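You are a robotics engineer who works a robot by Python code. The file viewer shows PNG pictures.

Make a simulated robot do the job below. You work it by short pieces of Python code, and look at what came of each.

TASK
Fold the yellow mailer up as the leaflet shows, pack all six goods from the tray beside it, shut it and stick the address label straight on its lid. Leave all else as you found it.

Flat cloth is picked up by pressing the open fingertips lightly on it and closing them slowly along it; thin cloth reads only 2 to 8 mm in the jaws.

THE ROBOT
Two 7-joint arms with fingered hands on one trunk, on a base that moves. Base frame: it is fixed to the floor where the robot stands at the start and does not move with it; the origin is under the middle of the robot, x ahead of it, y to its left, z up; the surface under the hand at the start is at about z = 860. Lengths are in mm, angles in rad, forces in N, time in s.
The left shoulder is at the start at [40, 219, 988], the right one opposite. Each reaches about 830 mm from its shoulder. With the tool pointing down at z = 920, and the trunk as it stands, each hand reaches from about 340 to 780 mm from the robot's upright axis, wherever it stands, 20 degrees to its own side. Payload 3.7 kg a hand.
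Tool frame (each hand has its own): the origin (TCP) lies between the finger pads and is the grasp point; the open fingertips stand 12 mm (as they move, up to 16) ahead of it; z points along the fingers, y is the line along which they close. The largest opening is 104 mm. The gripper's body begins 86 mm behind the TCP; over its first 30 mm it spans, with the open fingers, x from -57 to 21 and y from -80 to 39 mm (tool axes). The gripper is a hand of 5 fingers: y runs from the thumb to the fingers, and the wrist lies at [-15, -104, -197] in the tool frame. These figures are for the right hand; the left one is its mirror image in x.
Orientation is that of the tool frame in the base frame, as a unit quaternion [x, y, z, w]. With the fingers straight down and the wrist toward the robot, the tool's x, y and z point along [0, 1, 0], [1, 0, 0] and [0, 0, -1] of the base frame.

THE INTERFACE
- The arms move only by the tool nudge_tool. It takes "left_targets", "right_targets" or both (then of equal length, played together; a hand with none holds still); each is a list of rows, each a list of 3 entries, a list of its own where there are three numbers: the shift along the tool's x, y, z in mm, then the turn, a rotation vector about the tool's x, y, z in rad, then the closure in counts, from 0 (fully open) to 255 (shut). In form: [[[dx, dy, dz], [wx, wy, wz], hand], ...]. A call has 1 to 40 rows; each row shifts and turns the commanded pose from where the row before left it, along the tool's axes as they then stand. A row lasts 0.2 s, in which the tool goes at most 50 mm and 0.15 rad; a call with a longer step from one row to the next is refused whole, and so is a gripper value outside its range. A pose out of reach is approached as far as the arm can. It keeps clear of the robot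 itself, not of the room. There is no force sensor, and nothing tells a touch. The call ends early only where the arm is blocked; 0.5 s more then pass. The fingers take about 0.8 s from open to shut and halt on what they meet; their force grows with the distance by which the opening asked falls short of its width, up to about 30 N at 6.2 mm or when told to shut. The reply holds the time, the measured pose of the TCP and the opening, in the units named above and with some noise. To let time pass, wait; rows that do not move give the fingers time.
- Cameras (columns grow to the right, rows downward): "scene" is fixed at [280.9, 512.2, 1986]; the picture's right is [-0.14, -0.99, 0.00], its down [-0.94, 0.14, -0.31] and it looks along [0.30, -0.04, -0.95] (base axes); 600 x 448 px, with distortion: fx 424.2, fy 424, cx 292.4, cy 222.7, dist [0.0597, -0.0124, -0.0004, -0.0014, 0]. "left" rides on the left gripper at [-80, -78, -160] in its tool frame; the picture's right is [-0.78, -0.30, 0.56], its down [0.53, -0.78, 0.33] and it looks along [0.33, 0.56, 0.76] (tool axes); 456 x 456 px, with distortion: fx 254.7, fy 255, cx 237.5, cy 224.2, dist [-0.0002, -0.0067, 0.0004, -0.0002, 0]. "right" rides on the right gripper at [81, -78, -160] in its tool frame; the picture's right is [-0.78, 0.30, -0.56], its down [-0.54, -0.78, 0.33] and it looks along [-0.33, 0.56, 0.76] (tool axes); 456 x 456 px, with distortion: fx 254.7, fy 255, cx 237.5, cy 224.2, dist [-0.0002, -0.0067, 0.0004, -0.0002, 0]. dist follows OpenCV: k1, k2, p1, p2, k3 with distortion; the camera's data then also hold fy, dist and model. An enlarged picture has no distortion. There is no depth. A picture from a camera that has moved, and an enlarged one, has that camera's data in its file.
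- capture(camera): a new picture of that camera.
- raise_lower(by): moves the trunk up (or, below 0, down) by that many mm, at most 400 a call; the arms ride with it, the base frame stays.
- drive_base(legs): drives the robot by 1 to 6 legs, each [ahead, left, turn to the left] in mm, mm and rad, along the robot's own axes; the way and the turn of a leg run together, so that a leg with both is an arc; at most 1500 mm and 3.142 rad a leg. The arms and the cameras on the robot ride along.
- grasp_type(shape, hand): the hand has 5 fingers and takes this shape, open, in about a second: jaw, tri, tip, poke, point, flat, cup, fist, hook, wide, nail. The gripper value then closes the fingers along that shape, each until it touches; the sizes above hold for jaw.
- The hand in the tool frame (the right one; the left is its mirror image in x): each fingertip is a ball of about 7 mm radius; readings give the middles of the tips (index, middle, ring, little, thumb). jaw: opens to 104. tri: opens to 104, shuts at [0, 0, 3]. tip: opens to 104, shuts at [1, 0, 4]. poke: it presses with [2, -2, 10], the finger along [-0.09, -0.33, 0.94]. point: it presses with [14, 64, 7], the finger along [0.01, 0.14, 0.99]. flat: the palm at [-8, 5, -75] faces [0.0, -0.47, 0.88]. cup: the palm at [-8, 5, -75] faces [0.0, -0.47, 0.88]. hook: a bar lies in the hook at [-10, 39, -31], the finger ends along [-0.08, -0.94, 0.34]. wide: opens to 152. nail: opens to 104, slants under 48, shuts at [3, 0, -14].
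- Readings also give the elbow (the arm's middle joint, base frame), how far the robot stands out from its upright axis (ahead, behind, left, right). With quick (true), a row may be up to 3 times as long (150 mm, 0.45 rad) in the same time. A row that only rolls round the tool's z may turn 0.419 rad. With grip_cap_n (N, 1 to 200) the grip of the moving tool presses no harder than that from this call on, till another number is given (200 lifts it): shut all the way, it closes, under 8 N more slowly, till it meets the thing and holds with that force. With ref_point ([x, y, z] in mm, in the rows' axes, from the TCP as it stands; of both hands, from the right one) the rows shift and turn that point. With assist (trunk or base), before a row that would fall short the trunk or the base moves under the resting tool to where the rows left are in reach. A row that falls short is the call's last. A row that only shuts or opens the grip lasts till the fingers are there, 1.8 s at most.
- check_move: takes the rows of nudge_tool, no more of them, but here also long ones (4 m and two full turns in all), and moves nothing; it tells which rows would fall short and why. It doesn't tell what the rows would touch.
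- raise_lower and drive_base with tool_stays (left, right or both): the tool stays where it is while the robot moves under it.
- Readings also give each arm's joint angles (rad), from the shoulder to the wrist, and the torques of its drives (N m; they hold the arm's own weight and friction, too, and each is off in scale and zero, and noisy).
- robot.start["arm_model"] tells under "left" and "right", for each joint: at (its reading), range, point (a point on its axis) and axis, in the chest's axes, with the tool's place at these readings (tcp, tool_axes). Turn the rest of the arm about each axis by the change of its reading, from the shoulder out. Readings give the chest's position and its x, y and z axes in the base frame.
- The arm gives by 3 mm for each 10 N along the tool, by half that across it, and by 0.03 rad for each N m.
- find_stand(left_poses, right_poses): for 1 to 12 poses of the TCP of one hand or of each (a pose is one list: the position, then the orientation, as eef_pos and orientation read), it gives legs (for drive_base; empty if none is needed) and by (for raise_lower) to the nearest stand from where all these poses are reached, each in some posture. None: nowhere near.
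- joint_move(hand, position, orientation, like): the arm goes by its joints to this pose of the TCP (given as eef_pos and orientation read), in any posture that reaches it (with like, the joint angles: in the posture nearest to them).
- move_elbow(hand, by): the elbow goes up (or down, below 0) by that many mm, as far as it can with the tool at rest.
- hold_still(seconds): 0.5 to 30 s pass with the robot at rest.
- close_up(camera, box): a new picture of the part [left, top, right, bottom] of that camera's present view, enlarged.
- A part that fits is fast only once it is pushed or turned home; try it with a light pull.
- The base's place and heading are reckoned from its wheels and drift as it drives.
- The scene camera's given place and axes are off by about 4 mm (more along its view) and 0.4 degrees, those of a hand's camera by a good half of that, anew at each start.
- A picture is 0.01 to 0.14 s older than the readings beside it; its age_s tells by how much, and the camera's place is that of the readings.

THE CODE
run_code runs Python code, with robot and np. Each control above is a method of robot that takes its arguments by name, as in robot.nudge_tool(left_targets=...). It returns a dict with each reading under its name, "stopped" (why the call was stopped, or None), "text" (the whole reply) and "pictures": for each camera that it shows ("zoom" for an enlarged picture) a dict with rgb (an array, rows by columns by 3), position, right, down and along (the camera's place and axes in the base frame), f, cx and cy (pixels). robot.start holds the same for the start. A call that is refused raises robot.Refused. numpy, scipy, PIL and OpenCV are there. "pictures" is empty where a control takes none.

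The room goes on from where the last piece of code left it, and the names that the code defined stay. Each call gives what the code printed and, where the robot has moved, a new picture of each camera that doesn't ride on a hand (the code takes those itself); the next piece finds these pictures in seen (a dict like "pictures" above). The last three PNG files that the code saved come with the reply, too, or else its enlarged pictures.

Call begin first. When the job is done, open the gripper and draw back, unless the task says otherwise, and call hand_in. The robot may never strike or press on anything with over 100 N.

Request:
begin()

```text
The code runs in /workdir/runs/start0.
clock: 0.0
left_eef_pos: [488.1, 370.5, 1137.5]
left_orientation: [0.707, 0.708, -0.002, 0.0]
left_width: 103.9
left_shape: jaw
left_fingertips: [[-6.0, 57.8, 3.4], [11.1, 58.5, 3.6], [28.1, 60.0, -0.4], [42.3, 57.0, -18.7], [0.4, -59.4, 2.0]]
left_joint angles: [1.955, 0.833, -0.841, 1.271, 1.216, -2.012, 0.293]
left_joint torques: [10.91, -3.56, 4.13, -0.5, -0.32, 0.68, 0.09]
left_elbow: [244.3, 442.6, 1086.5]
right_eef_pos: [556.9, -50.1, 1077.7]
right_orientation: [0.707, 0.707, -0.001, 0.0]
right_width: 103.5
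right_shape: jaw
right_fingertips: [[6.3, 58.7, 2.1], [-11.0, 58.8, 4.5], [-27.5, 60.0, 0.6], [-43.0, 57.0, -19.5], [-0.2, -59.3, 2.4]]
right_joint angles: [1.943, 0.236, -1.145, 1.215, -1.953, 1.799, -2.264]
right_joint torques: [14.35, -0.27, 4.2, 0.29, -0.69, -0.8, -0.05]
right_elbow: [327.7, -276.5, 1111.6]
trunk travel left (down, up): [-225.0, 246.0]
robot x, y, heading: [1.9, 3.3, 0.002]
stands out: [633.0, 427.0, 520.0, 352.0]
chest position: [1.4, 1.8, 986.7]
chest axes: [[1.0, 0.0, -0.0018], [0.0, 1.0, -0.0014], [0.0018, 0.0014, 1.0]]
at 0 s; pictures: scene
```

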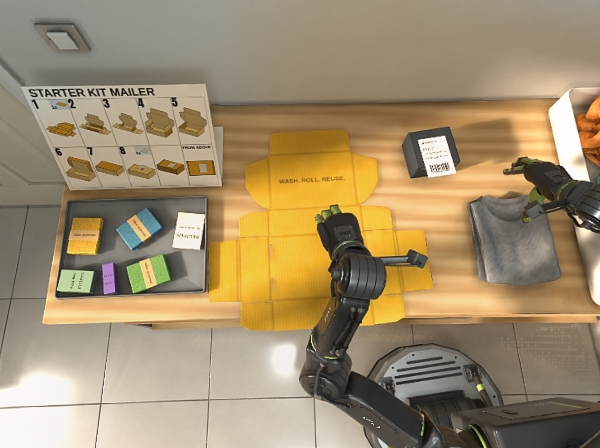

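```python
import numpy as np, json
from PIL import Image
print(robot.start.keys())
print(robot.start['arm_model'])
r=robot.close_up(camera='scene',box=[20,80,125,190])
Image.fromarray(r['pictures']['zoom']['rgb']).save('a.png')
print(r['pictures']['zoom']['rgb'].shape, r['text'])
r=robot.close_up(camera='scene',box=[120,80,225,190])
Image.fromarray(r['pictures']['zoom']['rgb']).save('b.png')
r=robot.close_up(camera='scene',box=[190,110,450,340])
Image.fromarray(r['pictures']['zoom']['rgb']).save('c.png')
```

```text
dict_keys(['stopped', 'text', 'clock', 'left_eef_pos', 'left_orientation', 'left_width', 'left_shape', 'left_fingertips', 'left_joint angles', 'left_joint torques', 'left_elbow', 'right_eef_pos', 'right_orientation', 'right_width', 'right_shape', 'right_fingertips', 'right_joint angles', 'right_joint torques', 'right_elbow', 'trunk travel left (down, up)', 'robot x, y, heading', 'stands out', 'chest position', 'chest axes', 'pictures', 'arm_model'])
{'left': {'at': [1.95529, 0.83252, -0.84195, 1.27077, 1.21597, -2.01167, 0.29374], 'range': [[-1.15192, 2.96706], [-0.40143, 2.56563], [-2.56563, 2.56563], [0.03491, 2.51327], [-2.86234, 2.86234], [-2.00713, 2.00713], [-3.00197, 3.00197]], 'point': [[38.2, 149.2, 0.9], [38.2, 217.8, 1.0], [97.5, 288.1, 25.2], [241.1, 442.2, 98.2], [292.0, 434.7, 179.0], [378.2, 382.5, 350.8], [411.4, 382.6, 306.9]], 'axis': [[0.0, -1.0, -0.0014], [-0.3768, -0.0013, 0.9263], [-0.6234, -0.7393, -0.2546], [0.7374, -0.4475, -0.5059], [-0.4327, 0.2622, -0.8626], [-0.2301, -0.9572, -0.1755], [-0.6037, -0.0011, 0.7972]], 'slides': [False, False, False, False, False, False, False], 'tcp': [483.1, 367.8, 153.8], 'tool_axes': [[-0.0007, 1.0, 0.0008], [1.0, 0.0007, 0.0024], [0.0024, 0.0008, -1.0]]}, 'right': {'at': [1.94308, 0.23632, -1.14546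, 1.21545, -1.95372, 1.79961, -2.26422], 'range': [[-1.15192, 2.96706], [-0.40143, 2.56563], [-2.56563, 2.56563], [0.03491, 2.51327], [-2.86234, 2.86234], [-2.00713, 2.00713], [-3.00197, 3.00197]], 'point': [[38.2, -152.0, 0.4], [38.2, -220.5, 0.4], [124.3, -242.8, 34.1], [326.2, -277.2, 122.2], [376.5, -217.7, 177.9], [448.1, -68.8, 289.0], [481.3, -68.7, 245.1]], 'axis': [[0.0, -1.0, -0.0014], [0.3654, 0.0013, -0.9309], [0.905, -0.2346, 0.3549], [-0.4228, -0.4023, 0.812], [0.3596, 0.748, 0.5578], [-0.6137, 0.6399, -0.4625], [0.6031, 0.0018, -0.7977]], 'slides': [False, False, False, False, False, False, False], 'tcp': [552.9, -53.4, 91.9], 'tool_axes': [[-0.0004, 1.0, 0.002], [1.0, 0.0004, 0.0016], [0.0016, 0.002, -1.0]]}}
(447, 600, 3) 4.12 times; it has an f, cx and cy of its own
at 0 s; pictures: a.png, b.png, c.png
```

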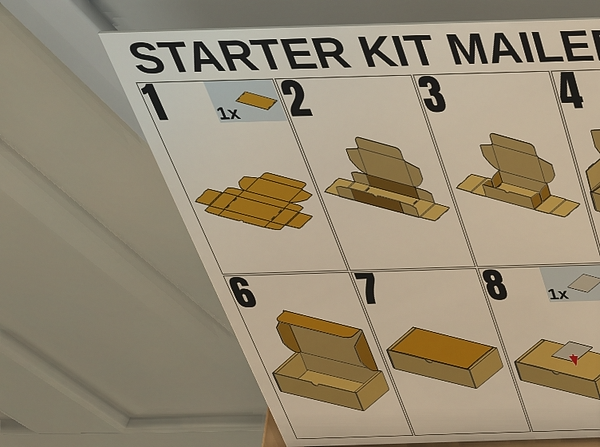

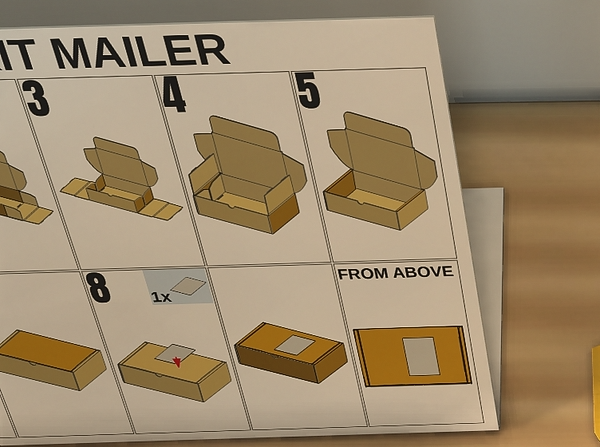

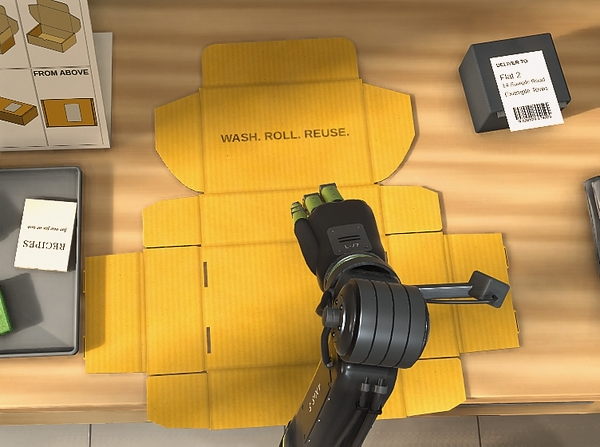

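```python
def zoom(cam,box,name,scale=1):
    r=robot.close_up(camera=cam,box=box)
    p=r['pictures']['zoom']
    im=Image.fromarray(p['rgb'])
    if scale!=1: im=im.resize((int(im.width*scale),int(im.height*scale)),Image.LANCZOS)
    im.save(name)
    return p
zoom('scene',[40,98,140,145],'a.png',2)
zoom('scene',[125,98,215,145],'b.png',2)
zoom('scene',[55,140,155,190],'c.png',2)
```

```text
at 0 s; pictures: a.png, b.png, c.png
```

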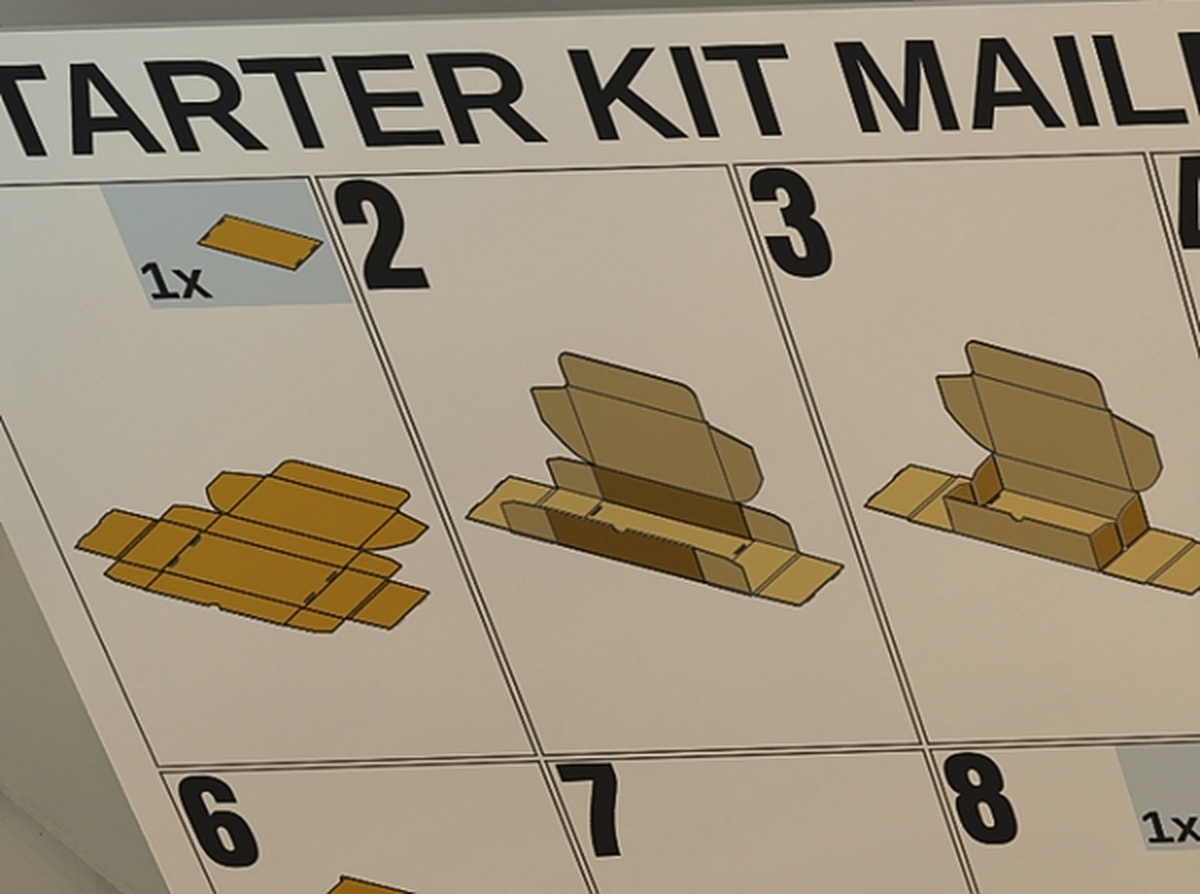

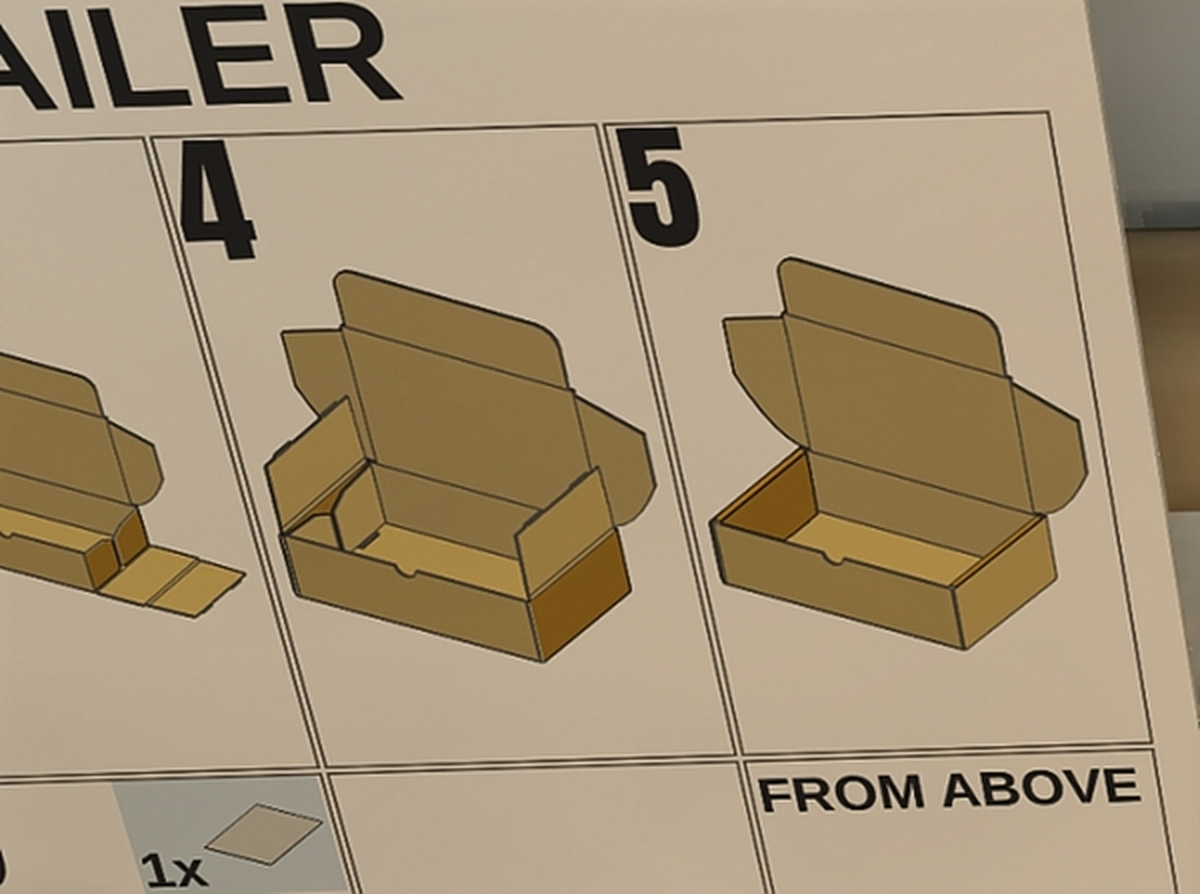

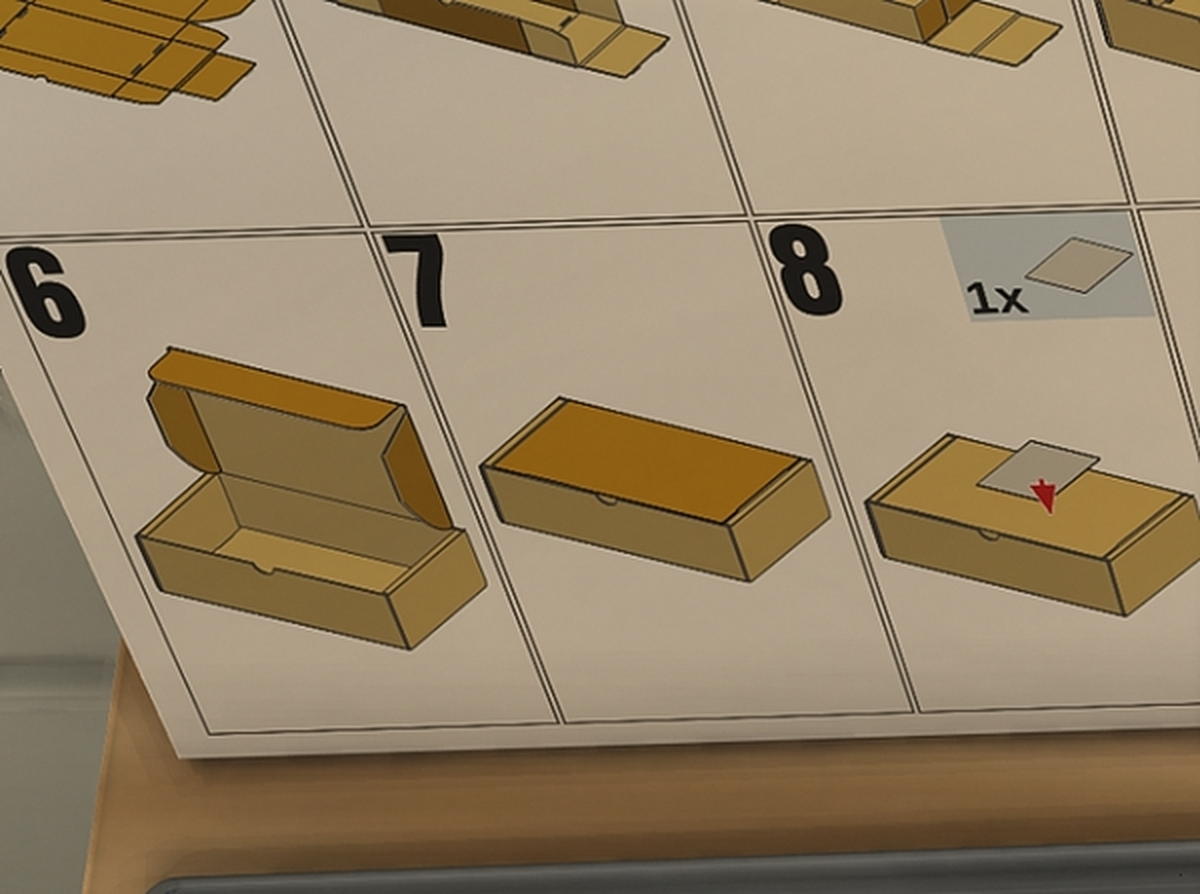

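```python
import cv2
from scipy.spatial.transform import Rotation as Rot
np.set_printoptions(precision=1,suppress=True)
print({k:v for k,v in robot.start['pictures']['scene'].items() if k!='rgb'})
def K_of(p):
    return np.array([[p['f'],0,p['cx']],[0,p.get('fy',p['f']) or p['f'],p['cy']],[0,0,1.]])
def dist_of(p):
    d=p.get('dist',None)
    return np.zeros(5) if d is None else np.array(d,float)
def ray(p,u,v):
    x,y=cv2.undistortPoints(np.array([[[u,v]]],float),K_of(p),dist_of(p))[0,0]
    d=x*np.array(p['right'])+y*np.array(p['down'])+np.array(p['along'])
    return np.array(p['position'],float),d/np.linalg.norm(d)
def onz(p,u,v,z):
    o,d=ray(p,u,v); return o+d*(z-o[2])/d[2]
def proj(p,P):
    P=np.atleast_2d(np.array(P,float))
    R=np.array([p['right'],p['down'],p['along']],float)
    c=(P-np.array(p['position']))@R.T
    uv,_=cv2.projectPoints(c.reshape(-1,1,3),np.zeros(3),np.zeros(3),K_of(p),dist_of(p))
    return uv.reshape(-1,2)
def tri(obs):
    A=np.zeros((3,3));b=np.zeros(3);rs=[]
    for p,u,v in obs:
        o,d=ray(p,u,v);M=np.eye(3)-np.outer(d,d);A+=M;b+=M@o;rs.append((o,d))
    X=np.linalg.solve(A,b)
    return X,[round(float(np.linalg.norm(np.cross(X-o,d))),2) for o,d in rs]
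def cap(cam,name=None,scale=2):
    r=robot.capture(camera=cam)
    p=r['pictures'][cam]
    if name:
        im=Image.fromarray(p['rgb']); im=im.resize((int(im.width*scale),int(im.height*scale)),Image.LANCZOS); im.save(name)
    return p
pl=cap('left','a.png');pr=cap('right','b.png')
print({k:v for k,v in pl.items() if k!='rgb'})
ps=robot.start['pictures']['scene']
for n,uv in dict(tabNL=(43,323),tabNR=(599,314),tabFR=(555,98),tabFL=(215,106),lidtopL=(270,133),lidtopR=(347,130),nearL=(242,328),nearR=(404,322),trayNL=(56,297),trayNR=(208,291),trayFR=(207,197),trayFL=(68,201),lab=(437,156)).items():
    print(n,onz(ps,*uv,860))
```

```text
{'position': array([ 280.9,  512.2, 1986. ]), 'right': array([-0.1, -1. ,  0. ]), 'down': array([-0.9,  0.1, -0.3]), 'along': array([ 0.3, -0. , -1. ]), 'f': 424.2, 'cx': 292.4, 'cy': 222.7, 'fy': 424.0, 'dist': array([ 0.1, -0. , -0. , -0. ,  0. ]), 'model': 'radial', 'age_s': 0.09}
{'position': array([ 409.1,  289.6, 1298.2]), 'right': array([-0.3, -0.8, -0.6]), 'down': array([-0.8,  0.5, -0.3]), 'along': array([ 0.6,  0.3, -0.8]), 'f': 254.7, 'cx': 237.5, 'cy': 224.2, 'fy': 255.0, 'dist': array([-0., -0.,  0., -0.,  0.]), 'model': 'radial', 'age_s': 0.03}
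tabNL [ 465.  1124.4  860. ]
tabNR [ 284.4 -277.5  860. ]
tabFR [ 914.2 -377.7  860. ]
tabFL [1040.8  638.7  860. ]
lidtopL [926.4 485.6 860. ]
lidtopR [903.2 256.6 860. ]
nearL [375.9 629.2 860. ]
nearR [331.  213.9 860. ]
trayNL [ 526.6 1094.9  860. ]
trayNR [483.3 707.8 860. ]
trayFR [749.4 688.5 860. ]
trayFL [ 791.6 1069.3  860. ]
lab [780.1  13.4 860. ]
at 0 s; pictures: a.png, b.png
```

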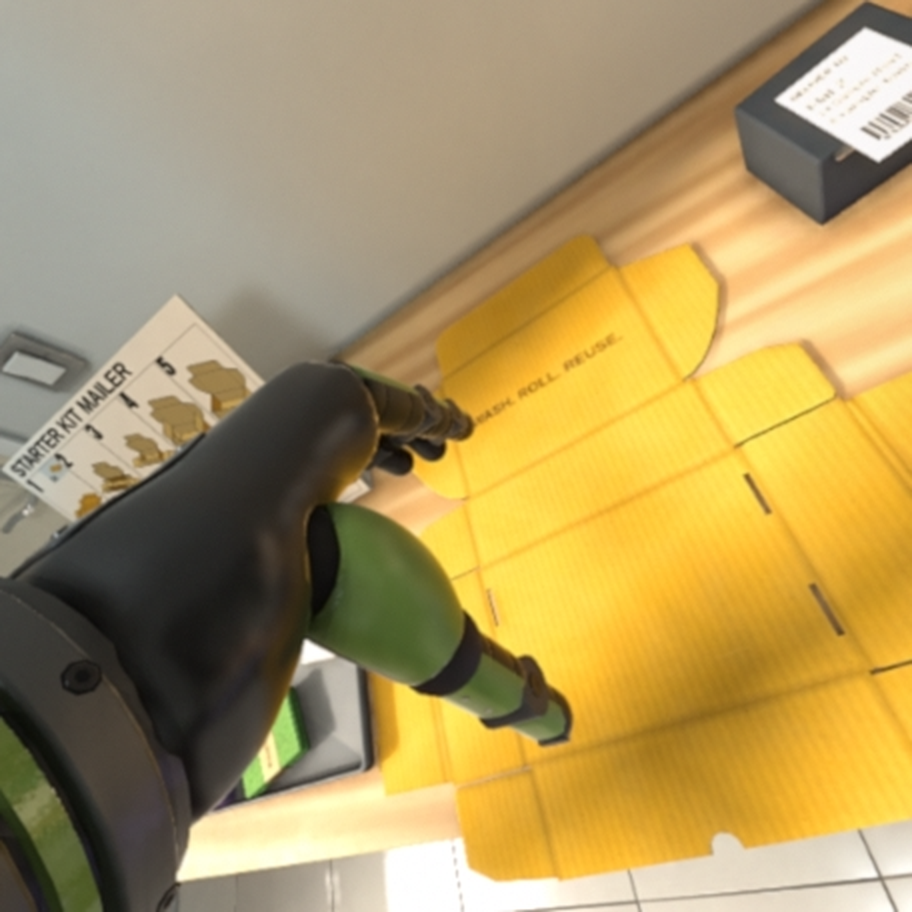

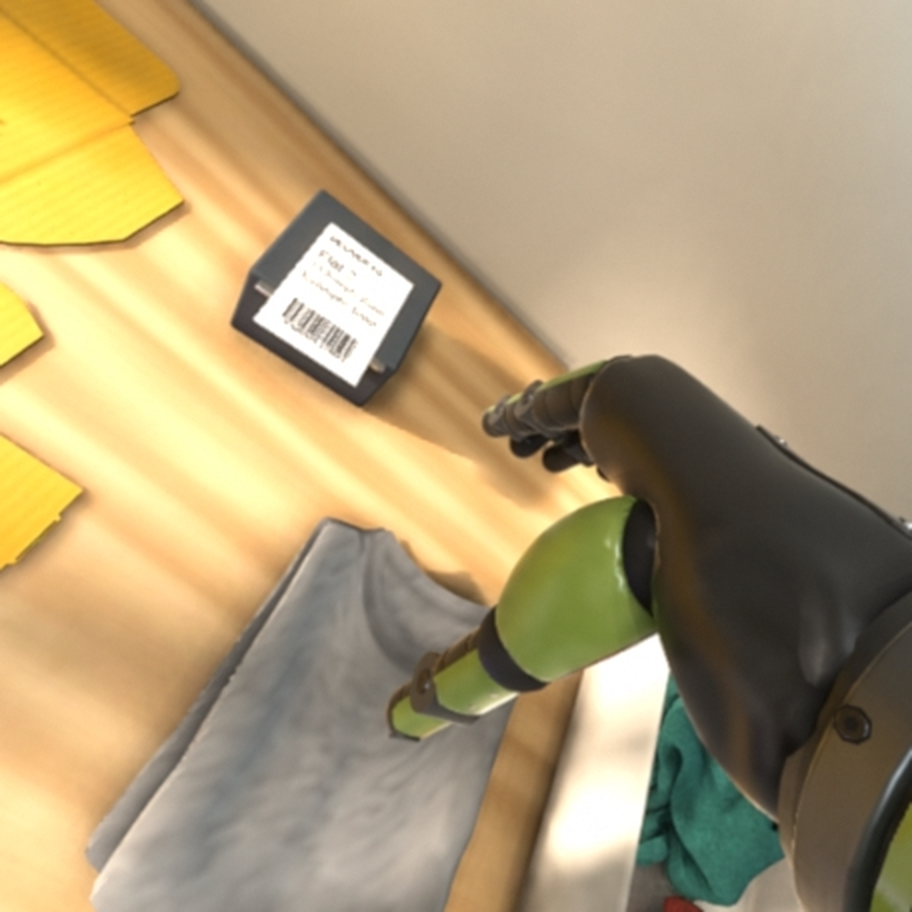

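```python
pz=zoom('scene',[190,110,450,340],'c.png',2)
# correspondences
print(tri([(pl,692/2,243/2),(pr,184/2,203/2),(pz,411,95)]))
print(tri([(pl,620/2,268/2),(pr,132/2,122/2),(pz,361,85)]))
print(tri([(pl,806/2,343/2),(pz,441,192)]))
print(tri([(pr,83/2,490/2),(pz,502,232)]))
for z in (100,200,300):
    print(z,[onz(ps,*uv,z) for uv in [(430,343),(364,385),(500,395)]])
print(robot.check_move(left_targets=[[[0,0,0],[0,0,0],0]])['text'])
```

```text
(array([798.2, 182.3, 849.6]), [5.34, 2.04, 3.73])
(array([830.2, 251.2, 849.5]), [6.17, 4.81, 5.17])
(array([661.7, 153.4, 788.1]), [1.41, 1.41])
(array([566. , 100.2, 851.1]), [3.04, 3.04])
100 [array([265.2, -76.1, 100. ]), array([141.4, 233.6, 100. ]), array([  31.1, -304.1,  100. ])]
200 [array([266. , -44.9, 200. ]), array([148.8, 248.3, 200. ]), array([  44.3, -260.8,  200. ])]
300 [array([266.8, -13.7, 300. ]), array([156.2, 263.1, 300. ]), array([  57.6, -217.6,  300. ])]
every row is in reach
left fingertips at the last pose, as now bent (base frame): [[544.0, 364.0, 1136.0], [545.0, 381.0, 1135.0], [546.0, 398.0, 1139.0], [543.0, 413.0, 1158.0], [427.0, 370.0, 1137.0]]
at 0 s; pictures: scene, c.png
```

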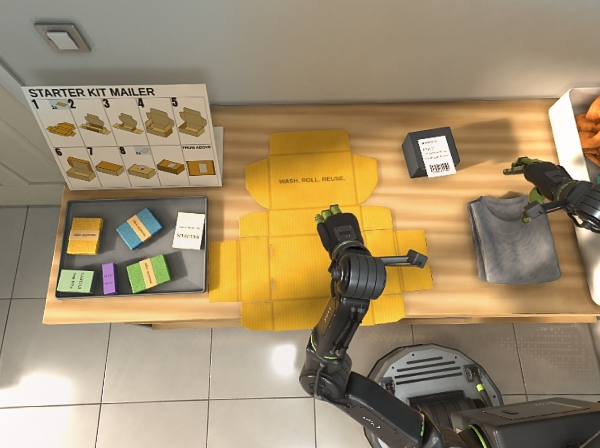

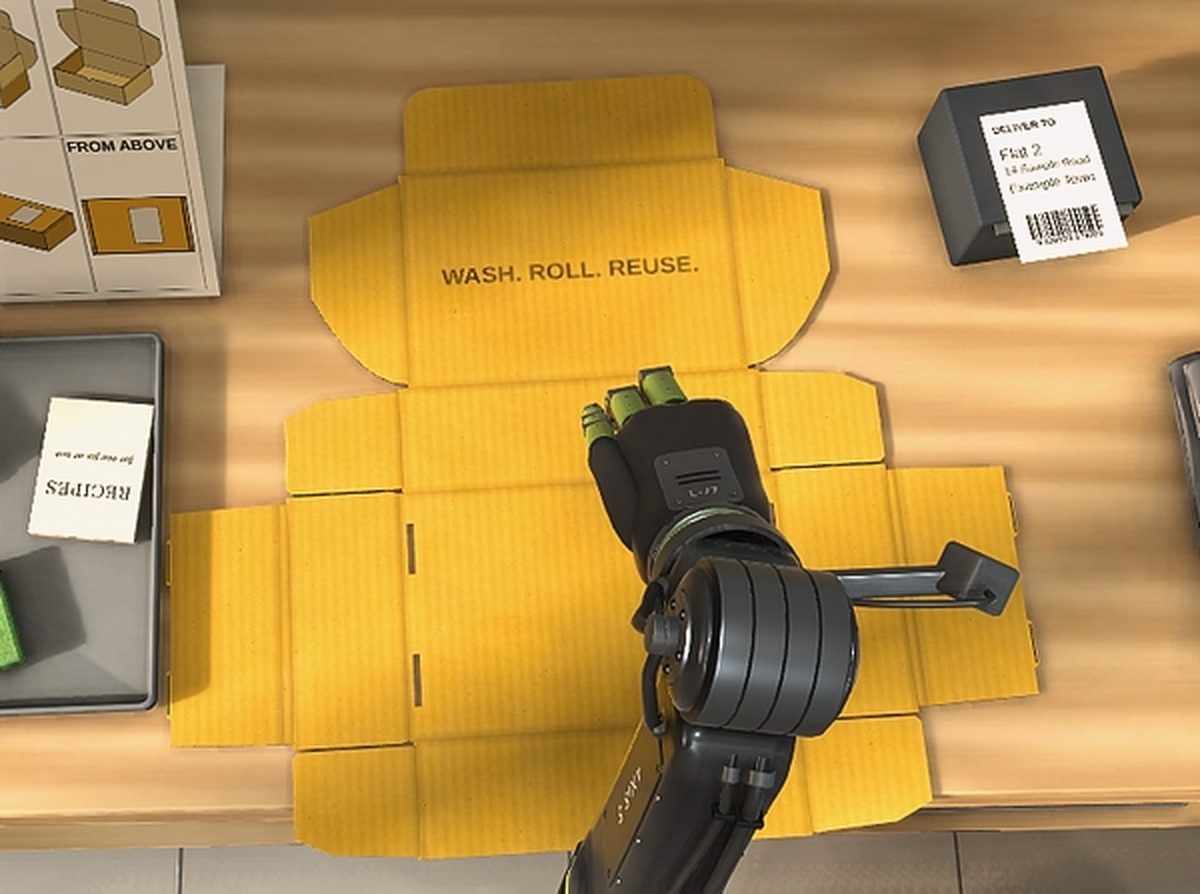

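```python
r=robot.drive_base(legs=[[0,445,0],[0,0,-0.091]])
print(r['text'])
```

```text
clock: 3.6
left_eef_pos: [512.0, 781.8, 1136.8]
left_orientation: [0.734, 0.679, -0.002, 0.001]
left_width: 103.6
left_shape: jaw
left_fingertips: [[-6.0, 57.8, 3.4], [11.1, 58.5, 3.6], [28.1, 60.0, -0.4], [42.3, 57.0, -18.7], [0.4, -59.4, 2.0]]
left_joint angles: [1.955, 0.833, -0.841, 1.271, 1.216, -2.012, 0.295]
left_joint torques: [10.76, -4.38, 3.98, -0.29, -0.36, 0.75, 0.09]
left_elbow: [272.7, 875.3, 1084.5]
right_eef_pos: [548.5, 356.4, 1077.2]
right_orientation: [0.735, 0.678, -0.001, -0.001]
right_width: 103.5
right_shape: jaw
right_fingertips: [[6.3, 58.7, 2.1], [-11.0, 58.8, 4.5], [-27.5, 60.0, 0.6], [-43.0, 57.0, -19.5], [-0.2, -59.3, 2.4]]
right_joint angles: [1.944, 0.234, -1.147, 1.213, -1.953, 1.801, -2.265]
right_joint torques: [14.41, 0.01, 4.16, 0.06, -0.77, -0.71, -0.05]
right_elbow: [302.6, 149.7, 1108.4]
trunk travel left (down, up): [-225.0, 246.0]
robot x, y, heading: [-1.1, 445.2, -0.08]
stands out: [632.0, 428.0, 521.0, 351.0]
chest position: [-2.4, 452.4, 986.9]
chest axes: [[0.9968, -0.0797, -0.0016], [0.0797, 0.9968, -0.0018], [0.0017, 0.0016, 1.0]]
at 4 s; pictures: scene
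```

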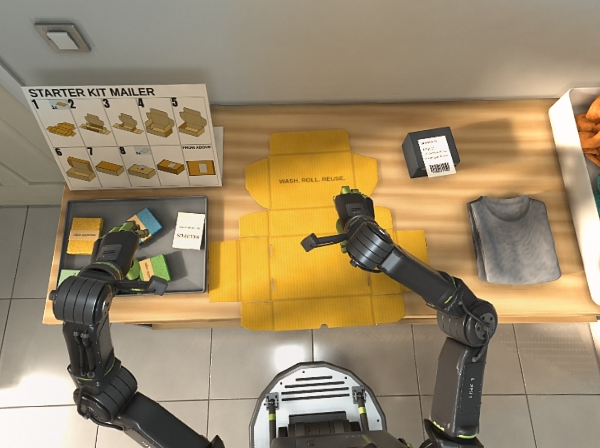

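```python
from scipy.spatial.transform import Slerp
S={'last':r}
CMD={}
GR={'left':0,'right':0}
def meas(h,r=None):
    r=r or S['last']
    return np.array(r[h+'_eef_pos'],float),Rot.from_quat(r[h+'_orientation'])
def sync(h=None):
    for k in ([h] if h else ['left','right']):
        CMD[k]=meas(k)
sync()
def upd(r):
    S['last']=r; return r
def interp(p0,R0,p1,R1,n):
    rv=(R0.inv()*R1).as_rotvec()
    return [(p0+(p1-p0)*(i+1)/n,R0*Rot.from_rotvec(rv*(i+1)/n)) for i in range(n)]
def nsteps(p0,R0,p1,R1,v,w):
    return max(1,int(np.ceil(max(np.linalg.norm(p1-p0)/v,(R0.inv()*R1).magnitude()/w)-1e-6)))
def torows(start,poses,grips):
    p,R=start;rows=[]
    for (q,Q),g in zip(poses,grips):
        rows.append([[float(a) for a in R.inv().apply(q-p)],[float(a) for a in (R.inv()*Q).as_rotvec()],int(round(g))])
        p,R=q,Q
    return rows
def report(hs=('left','right')):
    for h in hs:
        p,R=meas(h);q,Q=CMD[h]
        print(h,'meas',p,'err(meas-cmd)',p-q,'rot',np.round((R*Q.inv()).as_rotvec(),3).tolist(),'w',S['last'][h+'_width'])
def play(paths,grips=None,quiet=False,**kw):
    """paths: {hand:[(p,R),...]} equal length"""
    n=len(next(iter(paths.values())))
    grips=grips or {}
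    G={h:(list(grips[h]) if h in grips and hasattr(grips[h],'__len__') else [grips.get(h,GR[h])]*n) for h in paths}
    for i in range(0,n,40):
        a={h+'_targets':torows(CMD[h],paths[h][i:i+40],G[h][i:i+40]) for h in paths}
        r=upd(robot.nudge_tool(**a,**kw))
        for h in paths:
            CMD[h]=paths[h][min(i+40,n)-1];GR[h]=G[h][min(i+40,n)-1]
        if r['stopped'] or 'short' in r['text']:
            print('!!STOPPED',r['stopped']);print('\n'.join(l for l in r['text'].split('\n') if not l.startswith(('left_','right_','chest','trunk travel','robot x','stands','clock'))))
            report(list(paths))
            for h in paths: sync(h)
            return False
    if not quiet: report(list(paths))
    return True
def mkpaths(wps,v=35,w=0.12):
    """wps {hand:[(p,R) waypoints]} equal length"""
    cur={h:CMD[h] for h in wps};paths={h:[] for h in wps}
    for k in range(len(next(iter(wps.values())))):
        tg={h:(np.array(wps[h][k][0],float) if wps[h][k][0] is not None else cur[h][0],wps[h][k][1] if wps[h][k][1] is not None else cur[h][1]) for h in wps}
        n=max(nsteps(*cur[h],*tg[h],v,w) for h in wps)
        for h in wps:
            paths[h]+=interp(*cur[h],*tg[h],n);cur[h]=tg[h]
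    return paths
def go(h,p=None,R=None,v=35,w=0.12,g=None,**kw):
    return play(mkpaths({h:[(p,R)]},v,w),{h:g} if g is not None else None,**kw)
def gow(h,wps,v=35,w=0.12,g=None,**kw):
    return play(mkpaths({h:wps},v,w),{h:g} if g is not None else None,**kw)
def go2(L,Rr,v=35,w=0.12,**kw):
    return play(mkpaths({'left':L,'right':Rr},v,w),**kw)
def chk(h,wps,full=False):
    poses=[];cur=CMD[h]
    for p,R in wps:
        cur=(np.array(p,float) if p is not None else cur[0],R if R is not None else cur[1]);poses.append(cur)
    t=robot.check_move(**{h+'_targets':torows(CMD[h],poses,[GR[h]]*len(poses))})['text']
    if not full: t='\n'.join(l for l in t.split('\n') if 'fingertips at' not in l)
    print(h,t);return 'every row is in reach' in t
def grip(h,g,**kw):
    return play({h:[CMD[h]]},{h:g},**kw)
def shape(h,s):
    r=upd(robot.grasp_type(shape=s,hand=h));GR[h]=0
    print(h,s,r[h+'_fingertips'],r['stopped']);return r
def tips(h):
    p,R=meas(h);return p+R.apply(np.array(S['last'][h+'_fingertips'],float))
RD=Rot.from_matrix(np.array([[0,1,0],[1,0,0],[0,0,-1.]]).T)
def Rz(a): return Rot.from_rotvec([0,0,a])
prA=cap('right','a.png');plA=cap('left','b.png')
go('right',[520,100,1100])
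prB=cap('right')
pz=zoom('scene',[195,120,445,340],'c.png',2)
```

```text
right meas [ 516.9  100.9 1100.7] err(meas-cmd) [-3.1  0.9  0.7] rot [-0.001, 0.001, 0.0] w 103.5
at 6 s; pictures: scene, a.png, b.png, c.png
```

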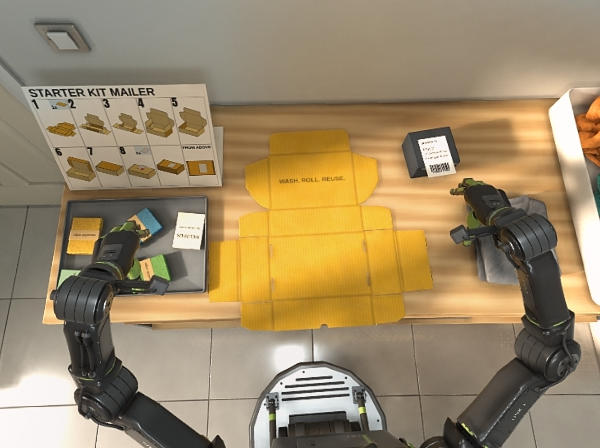

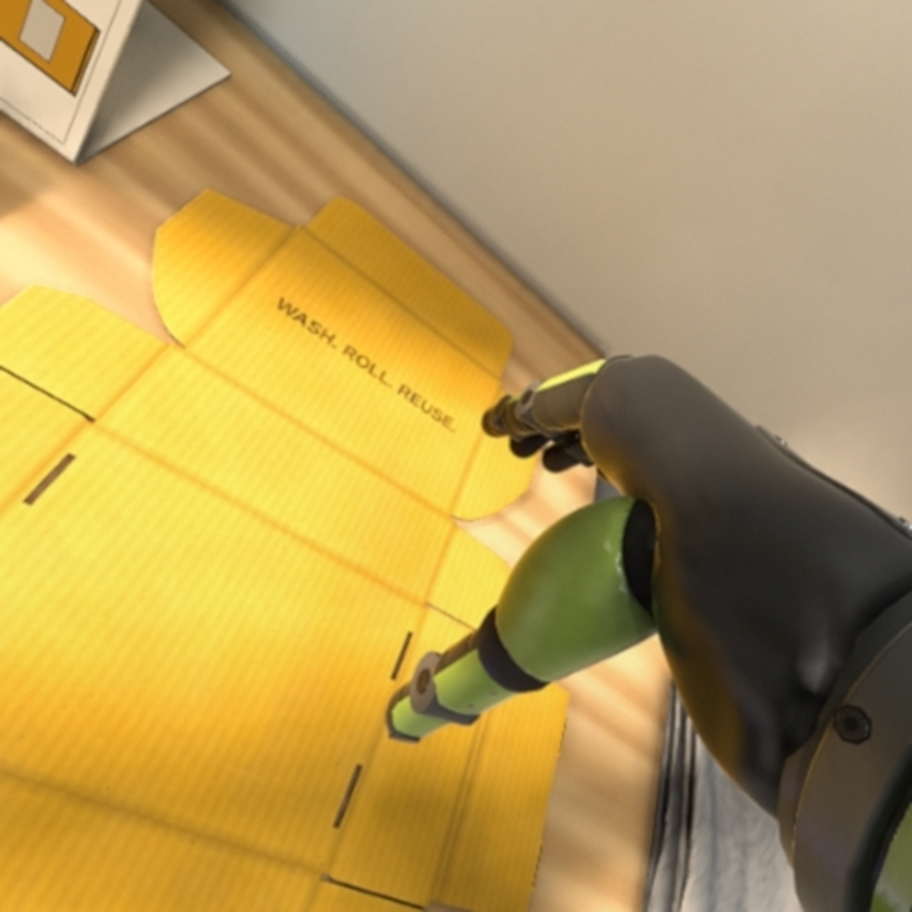

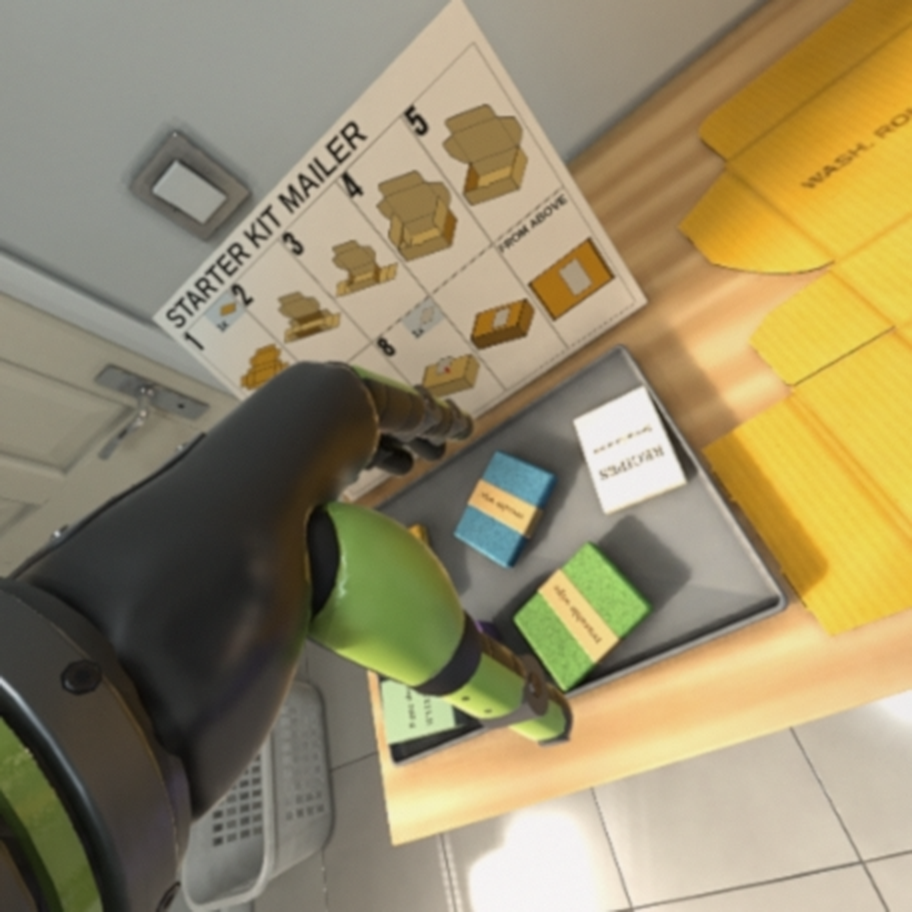

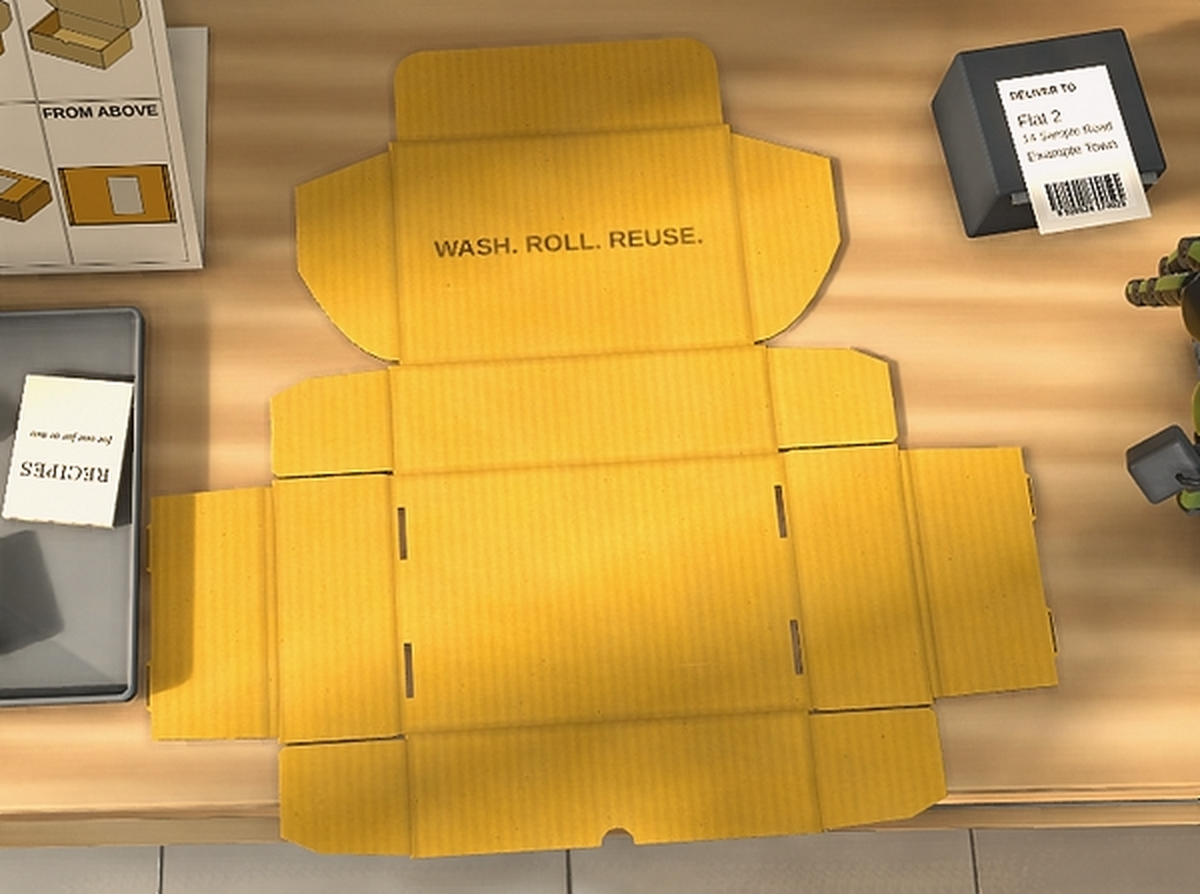

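```python
pz0=pz
pts=dict(baseFL=(394,475),baseFR=(778,451),baseNL=(404,735),baseNR=(809,711),
 slotFLa=(401,507),slotFLb=(403,559),slotNLa=(408,643),slotNLb=(410,698),slotFRa=(778,485),slotFRb=(783,537),slotNRa=(794,620),slotNRb=(799,674),
 backTL=(390,366),backTR=(767,344),lidBL=(399,363),lidBR=(756,343),lidTL=(389,143),lidTR=(729,125),tuckL=(430,50),tuckR=(680,38),
 dustL1=(295,187),dustL2=(296,266),dustR1=(830,157),dustR2=(840,235),
 earBL1=(271,398),earBL2=(273,476),earBR1=(888,361),earBR2=(897,441),
 sideL_a=(273,481),sideL_b=(280,741),sideL_c=(264,489),innerL1=(152,497),innerL2=(152,739),innerR1=(1021,447),innerR2=(1057,685),sideR_a=(898,447),sideR_b=(932,704),sideR_c=(908,450),
 frontL=(412,857),frontR=(823,830),notch=(618,828),earFL=(281,838),earFR=(946,797),tabedgeL=(100,816),tabedgeR=(1100,796),tabL=(147,548),tabR=(1033,497))
W={k:onz(pz0,u/2,v/2,853) for k,(u,v) in pts.items()}
C0=np.mean([W[k] for k in ['baseFL','baseFR','baseNL','baseNR']],0)
ey=W['baseFL']-W['baseFR']+W['baseNL']-W['baseNR'];ey/=np.linalg.norm(ey);ex=np.array([ey[1],-ey[0],0])
print(C0,np.arctan2(ex[1],ex[0]))
for k in W: print(k,W[k],'local',round((W[k]-C0)@ex,1),round((W[k]-C0)@ey,1))
Image.fromarray(prB['rgb']).resize((912,912),Image.LANCZOS).save('a.png')
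```

```text
[510.8 405.8 853. ] -0.08276876295340663
baseFL [609.2 529.2 853. ] local 87.9 131.1
baseFR [588.3 267.1 853. ] local 88.7 -131.7
baseNL [434.1 545.1 853. ] local -87.9 132.6
baseNR [411.4 281.6 853. ] local -88.7 -131.9
slotFLa [586.2 527.3 853. ] local 65.1 127.4
slotFLb [550.3 530.7 853. ] local 29.1 127.7
slotNLa [493.5 534.7 853. ] local -27.9 127.1
slotNLb [457.4 538.1 853. ] local -64.2 127.5
slotFRa [564.6 271.8 853. ] local 64.7 -129.0
slotFRb [528.4 275.6 853. ] local 28.4 -128.3
slotNRa [471.9 279.4 853. ] local -28.3 -129.1
slotNRb [436.1 283.3 853. ] local -64.2 -128.2
backTL [687.6 521.9 853. ] local 166.7 130.3
backTR [665.9 259.6 853. ] local 166.7 -132.9
lidBL [688.9 515.4 853. ] local 168.5 124.0
lidBR [667.7 267.  853. ] local 167.9 -125.3
lidTL [857.8 500.8 853. ] local 338.0 123.4
lidTR [836.6 254.2 853. ] local 337.2 -124.1
tuckL [928.9 461.2 853. ] local 412.1 89.8
tuckR [912.1 276.8 853. ] local 410.7 -95.4
dustL1 [832.8 572.1 853. ] local 307.2 192.4
dustL2 [771.7 578.2 853. ] local 245.8 193.4
dustR1 [800.8 186.7 853. ] local 307.1 -194.3
dustR2 [739.6 192.2 853. ] local 245.7 -193.9
earBL1 [676.2 606.2 853. ] local 148.3 213.4
earBL2 [620.4 610.8 853. ] local 92.3 213.3
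earBR1 [641.4 178.7 853. ] local 149.0 -215.5
earBR2 [583.6 185.1 853. ] local 90.8 -213.9
sideL_a [616.8 611.1 853. ] local 88.7 213.4
sideL_b [441.9 625.3 853. ] local -86.8 213.1
sideL_c [612.1 617.8 853. ] local 83.5 219.7
innerL1 [617.5 693.5 853. ] local 82.5 295.6
innerL2 [455.1 707.4 853. ] local -80.4 296.0
innerR1 [567.1 102.  853. ] local 81.3 -298.0
innerR2 [404.7 117.4 853. ] local -81.9 -296.2
sideR_a [579.2 185.3 853. ] local 86.5 -214.0
sideR_b [404.3 201.2 853. ] local -89.1 -212.7
sideR_c [576.2 179.  853. ] local 83.9 -220.6
frontL [357.1 550.1 853. ] local -165.1 131.1
frontR [335.8 287.9 853. ] local -164.6 -131.9
notch [355.9 417.4 853. ] local -155.3 -1.2
earFL [380.8 631.2 853. ] local -148.2 214.0
earFR [344.7 205.5 853. ] local -148.9 -213.3
tabedgeL [411.2 744.5 853. ] local -127.3 329.4
tabedgeR [331.1 107.4 853. ] local -154.4 -312.2
tabL [582.6 699.9 853. ] local 47.2 299.0
tabR [531.4 102.4 853. ] local 45.6 -300.6
at 6 s; pictures: a.png
```

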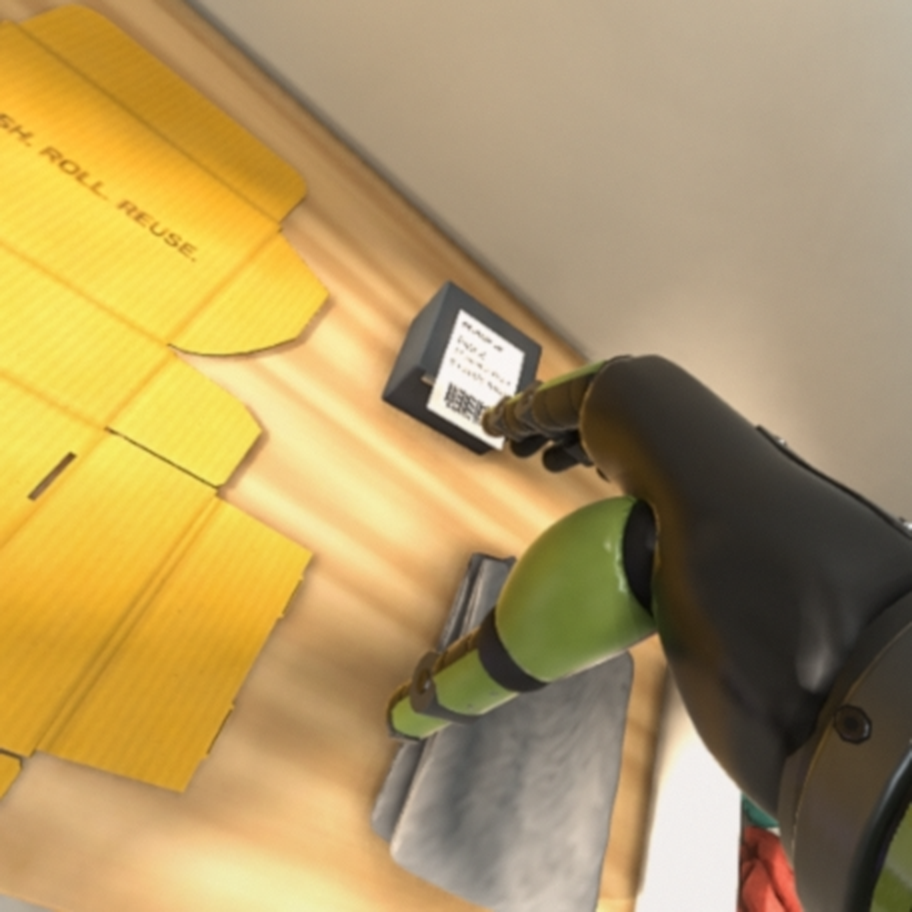

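```python
TH=-0.083
R0=Rz(TH)*RD
slots0=[(W['slot%sa'%k]+W['slot%sb'%k])/2 for k in ['FL','NL','FR','NR']]
def find_slots(cam,p,Ps,half=22):
    out=[]
    for i,P in enumerate(Ps):
        u,v=proj(p,P)[0]
        H,Wd=p['rgb'].shape[:2]
        if not(20<u<Wd-20 and 20<v<H-20): continue
        b=[int(max(0,u-38)),int(max(0,v-38)),int(min(Wd,u+38)),int(min(H,v+38))]
        z=robot.close_up(camera=cam,box=b)['pictures']['zoom']
        # rectify
        g=np.arange(-40,40.01,0.25);X,Y=np.meshgrid(g,g,indexing='ij')
        Pw=P+X[...,None]*ex+Y[...,None]*ey
        uv=proj(z,Pw.reshape(-1,3)).reshape(len(g),len(g),2).astype(np.float32)
        im=cv2.remap(z['rgb'],uv[...,0],uv[...,1],cv2.INTER_LINEAR).astype(float)
        s=im[...,0]+im[...,1]-im[...,2]
        s=cv2.GaussianBlur(s,(0,0),2)
        k=np.zeros((161,41),np.float32);k[:]=1;k[8:153,13:28]=0
        k=k/k.sum()-(1-k)/(1-k).sum()
        resp=cv2.filter2D(s.astype(np.float32),-1,k)
        resp[:95]=-1e9;resp[-95:]=-1e9;resp[:,:95]=-1e9;resp[:,-95:]=-1e9
        a,bb=np.unravel_index(np.argmax(resp),resp.shape)
        ys=s[a-60:a+60,bb+25:bb+40].mean(),s[a-60:a+60,bb-40:bb-25].mean()
        if resp[a,bb]>40 and min(ys)>250:
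            z2={k_:v_ for k_,v_ in z.items() if k_!='rgb'}
            out.append((cam,i,z2,uv[a,bb].astype(float),meas(cam) if cam!='scene' else None))
            print(cam,i,g[a],g[bb],round(float(resp[a,bb])))
    return out
OBS=[]
OBS+=find_slots('scene',cap('scene'),slots0)
for p,yaw in [([520,200,1020],0),([480,330,1000],0),([520,260,1000],0.7),([440,300,1040],-0.4)]:
    if go('right',p,Rz(yaw)*R0):
        OBS+=find_slots('right',cap('right'),slots0)
go('right',[480,100,1060],R0)
for p,yaw in [([540,610,1020],0),([480,480,1000],0),([540,560,1000],-0.7),([460,520,1040],0.4)]:
    if go('left',p,Rz(yaw)*R0):
        OBS+=find_slots('left',cap('left'),slots0)
go('left',[500,720,1060],R0)
```

```text
scene 0 0.25 0.0 167
scene 1 0.5 0.5 161
scene 2 0.25 0.25 171
scene 3 0.25 0.25 105
right meas [ 519.2  201.2 1021.6] err(meas-cmd) [-0.8  1.2  1.6] rot [0.0, 0.003, 0.002] w 103.5
right 2 -4.75 -6.25 158
right 3 -6.5 -5.5 97
right meas [477.3 330.2 998.8] err(meas-cmd) [-2.7  0.2 -1.2] rot [-0.001, 0.004, 0.002] w 103.5
right 0 -2.0 -3.75 195
right 2 -3.0 -10.0 196
right meas [ 517.7  259.6 1003. ] err(meas-cmd) [-2.3 -0.4  3. ] rot [-0.001, -0.006, 0.007] w 103.5
right 0 -2.0 0.75 243
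right 1 -3.75 1.5 245
right 2 -3.0 -4.75 174
right 3 -5.0 -4.0 102
right meas [ 437.2  298.8 1039.9] err(meas-cmd) [-2.8 -1.2 -0.1] rot [0.0, -0.0, -0.001] w 103.5
right 2 -3.5 -10.0 190
right meas [ 480.1   99.3 1059.9] err(meas-cmd) [ 0.1 -0.7 -0.1] rot [-0.001, 0.001, -0.002] w 103.5
left meas [ 540.7  610.7 1023.3] err(meas-cmd) [0.7 0.7 3.3] rot [-0.001, 0.001, 0.005] w 103.6
left 0 -6.0 -6.25 173
left 1 -7.0 -5.75 170
left meas [ 479.1  479.9 1000.9] err(meas-cmd) [-0.9 -0.1  0.9] rot [0.001, -0.001, -0.003] w 103.6
left 0 -4.25 -4.0 233
left 1 -4.75 -3.5 197
left 2 -4.0 -7.75 190
left meas [ 537.8  558.5 1000.6] err(meas-cmd) [-2.2 -1.5  0.6] rot [0.0, 0.004, 0.003] w 103.6
left 0 -4.5 -5.0 165
left 1 -5.25 -4.5 170
left 2 -4.75 -8.25 228
left meas [ 458.9  517.9 1041.8] err(meas-cmd) [-1.1 -2.1  1.8] rot [0.001, 0.002, -0.002] w 103.6
left 0 -5.5 -4.25 205
left 1 -6.0 -4.0 178
left meas [ 497.6  718.9 1062. ] err(meas-cmd) [-2.4 -1.1  2. ] rot [0.003, -0.0, -0.0] w 103.6
at 26 s; pictures: scene, 059_zoom.png, 062_zoom.png, 063_zoom.png
```

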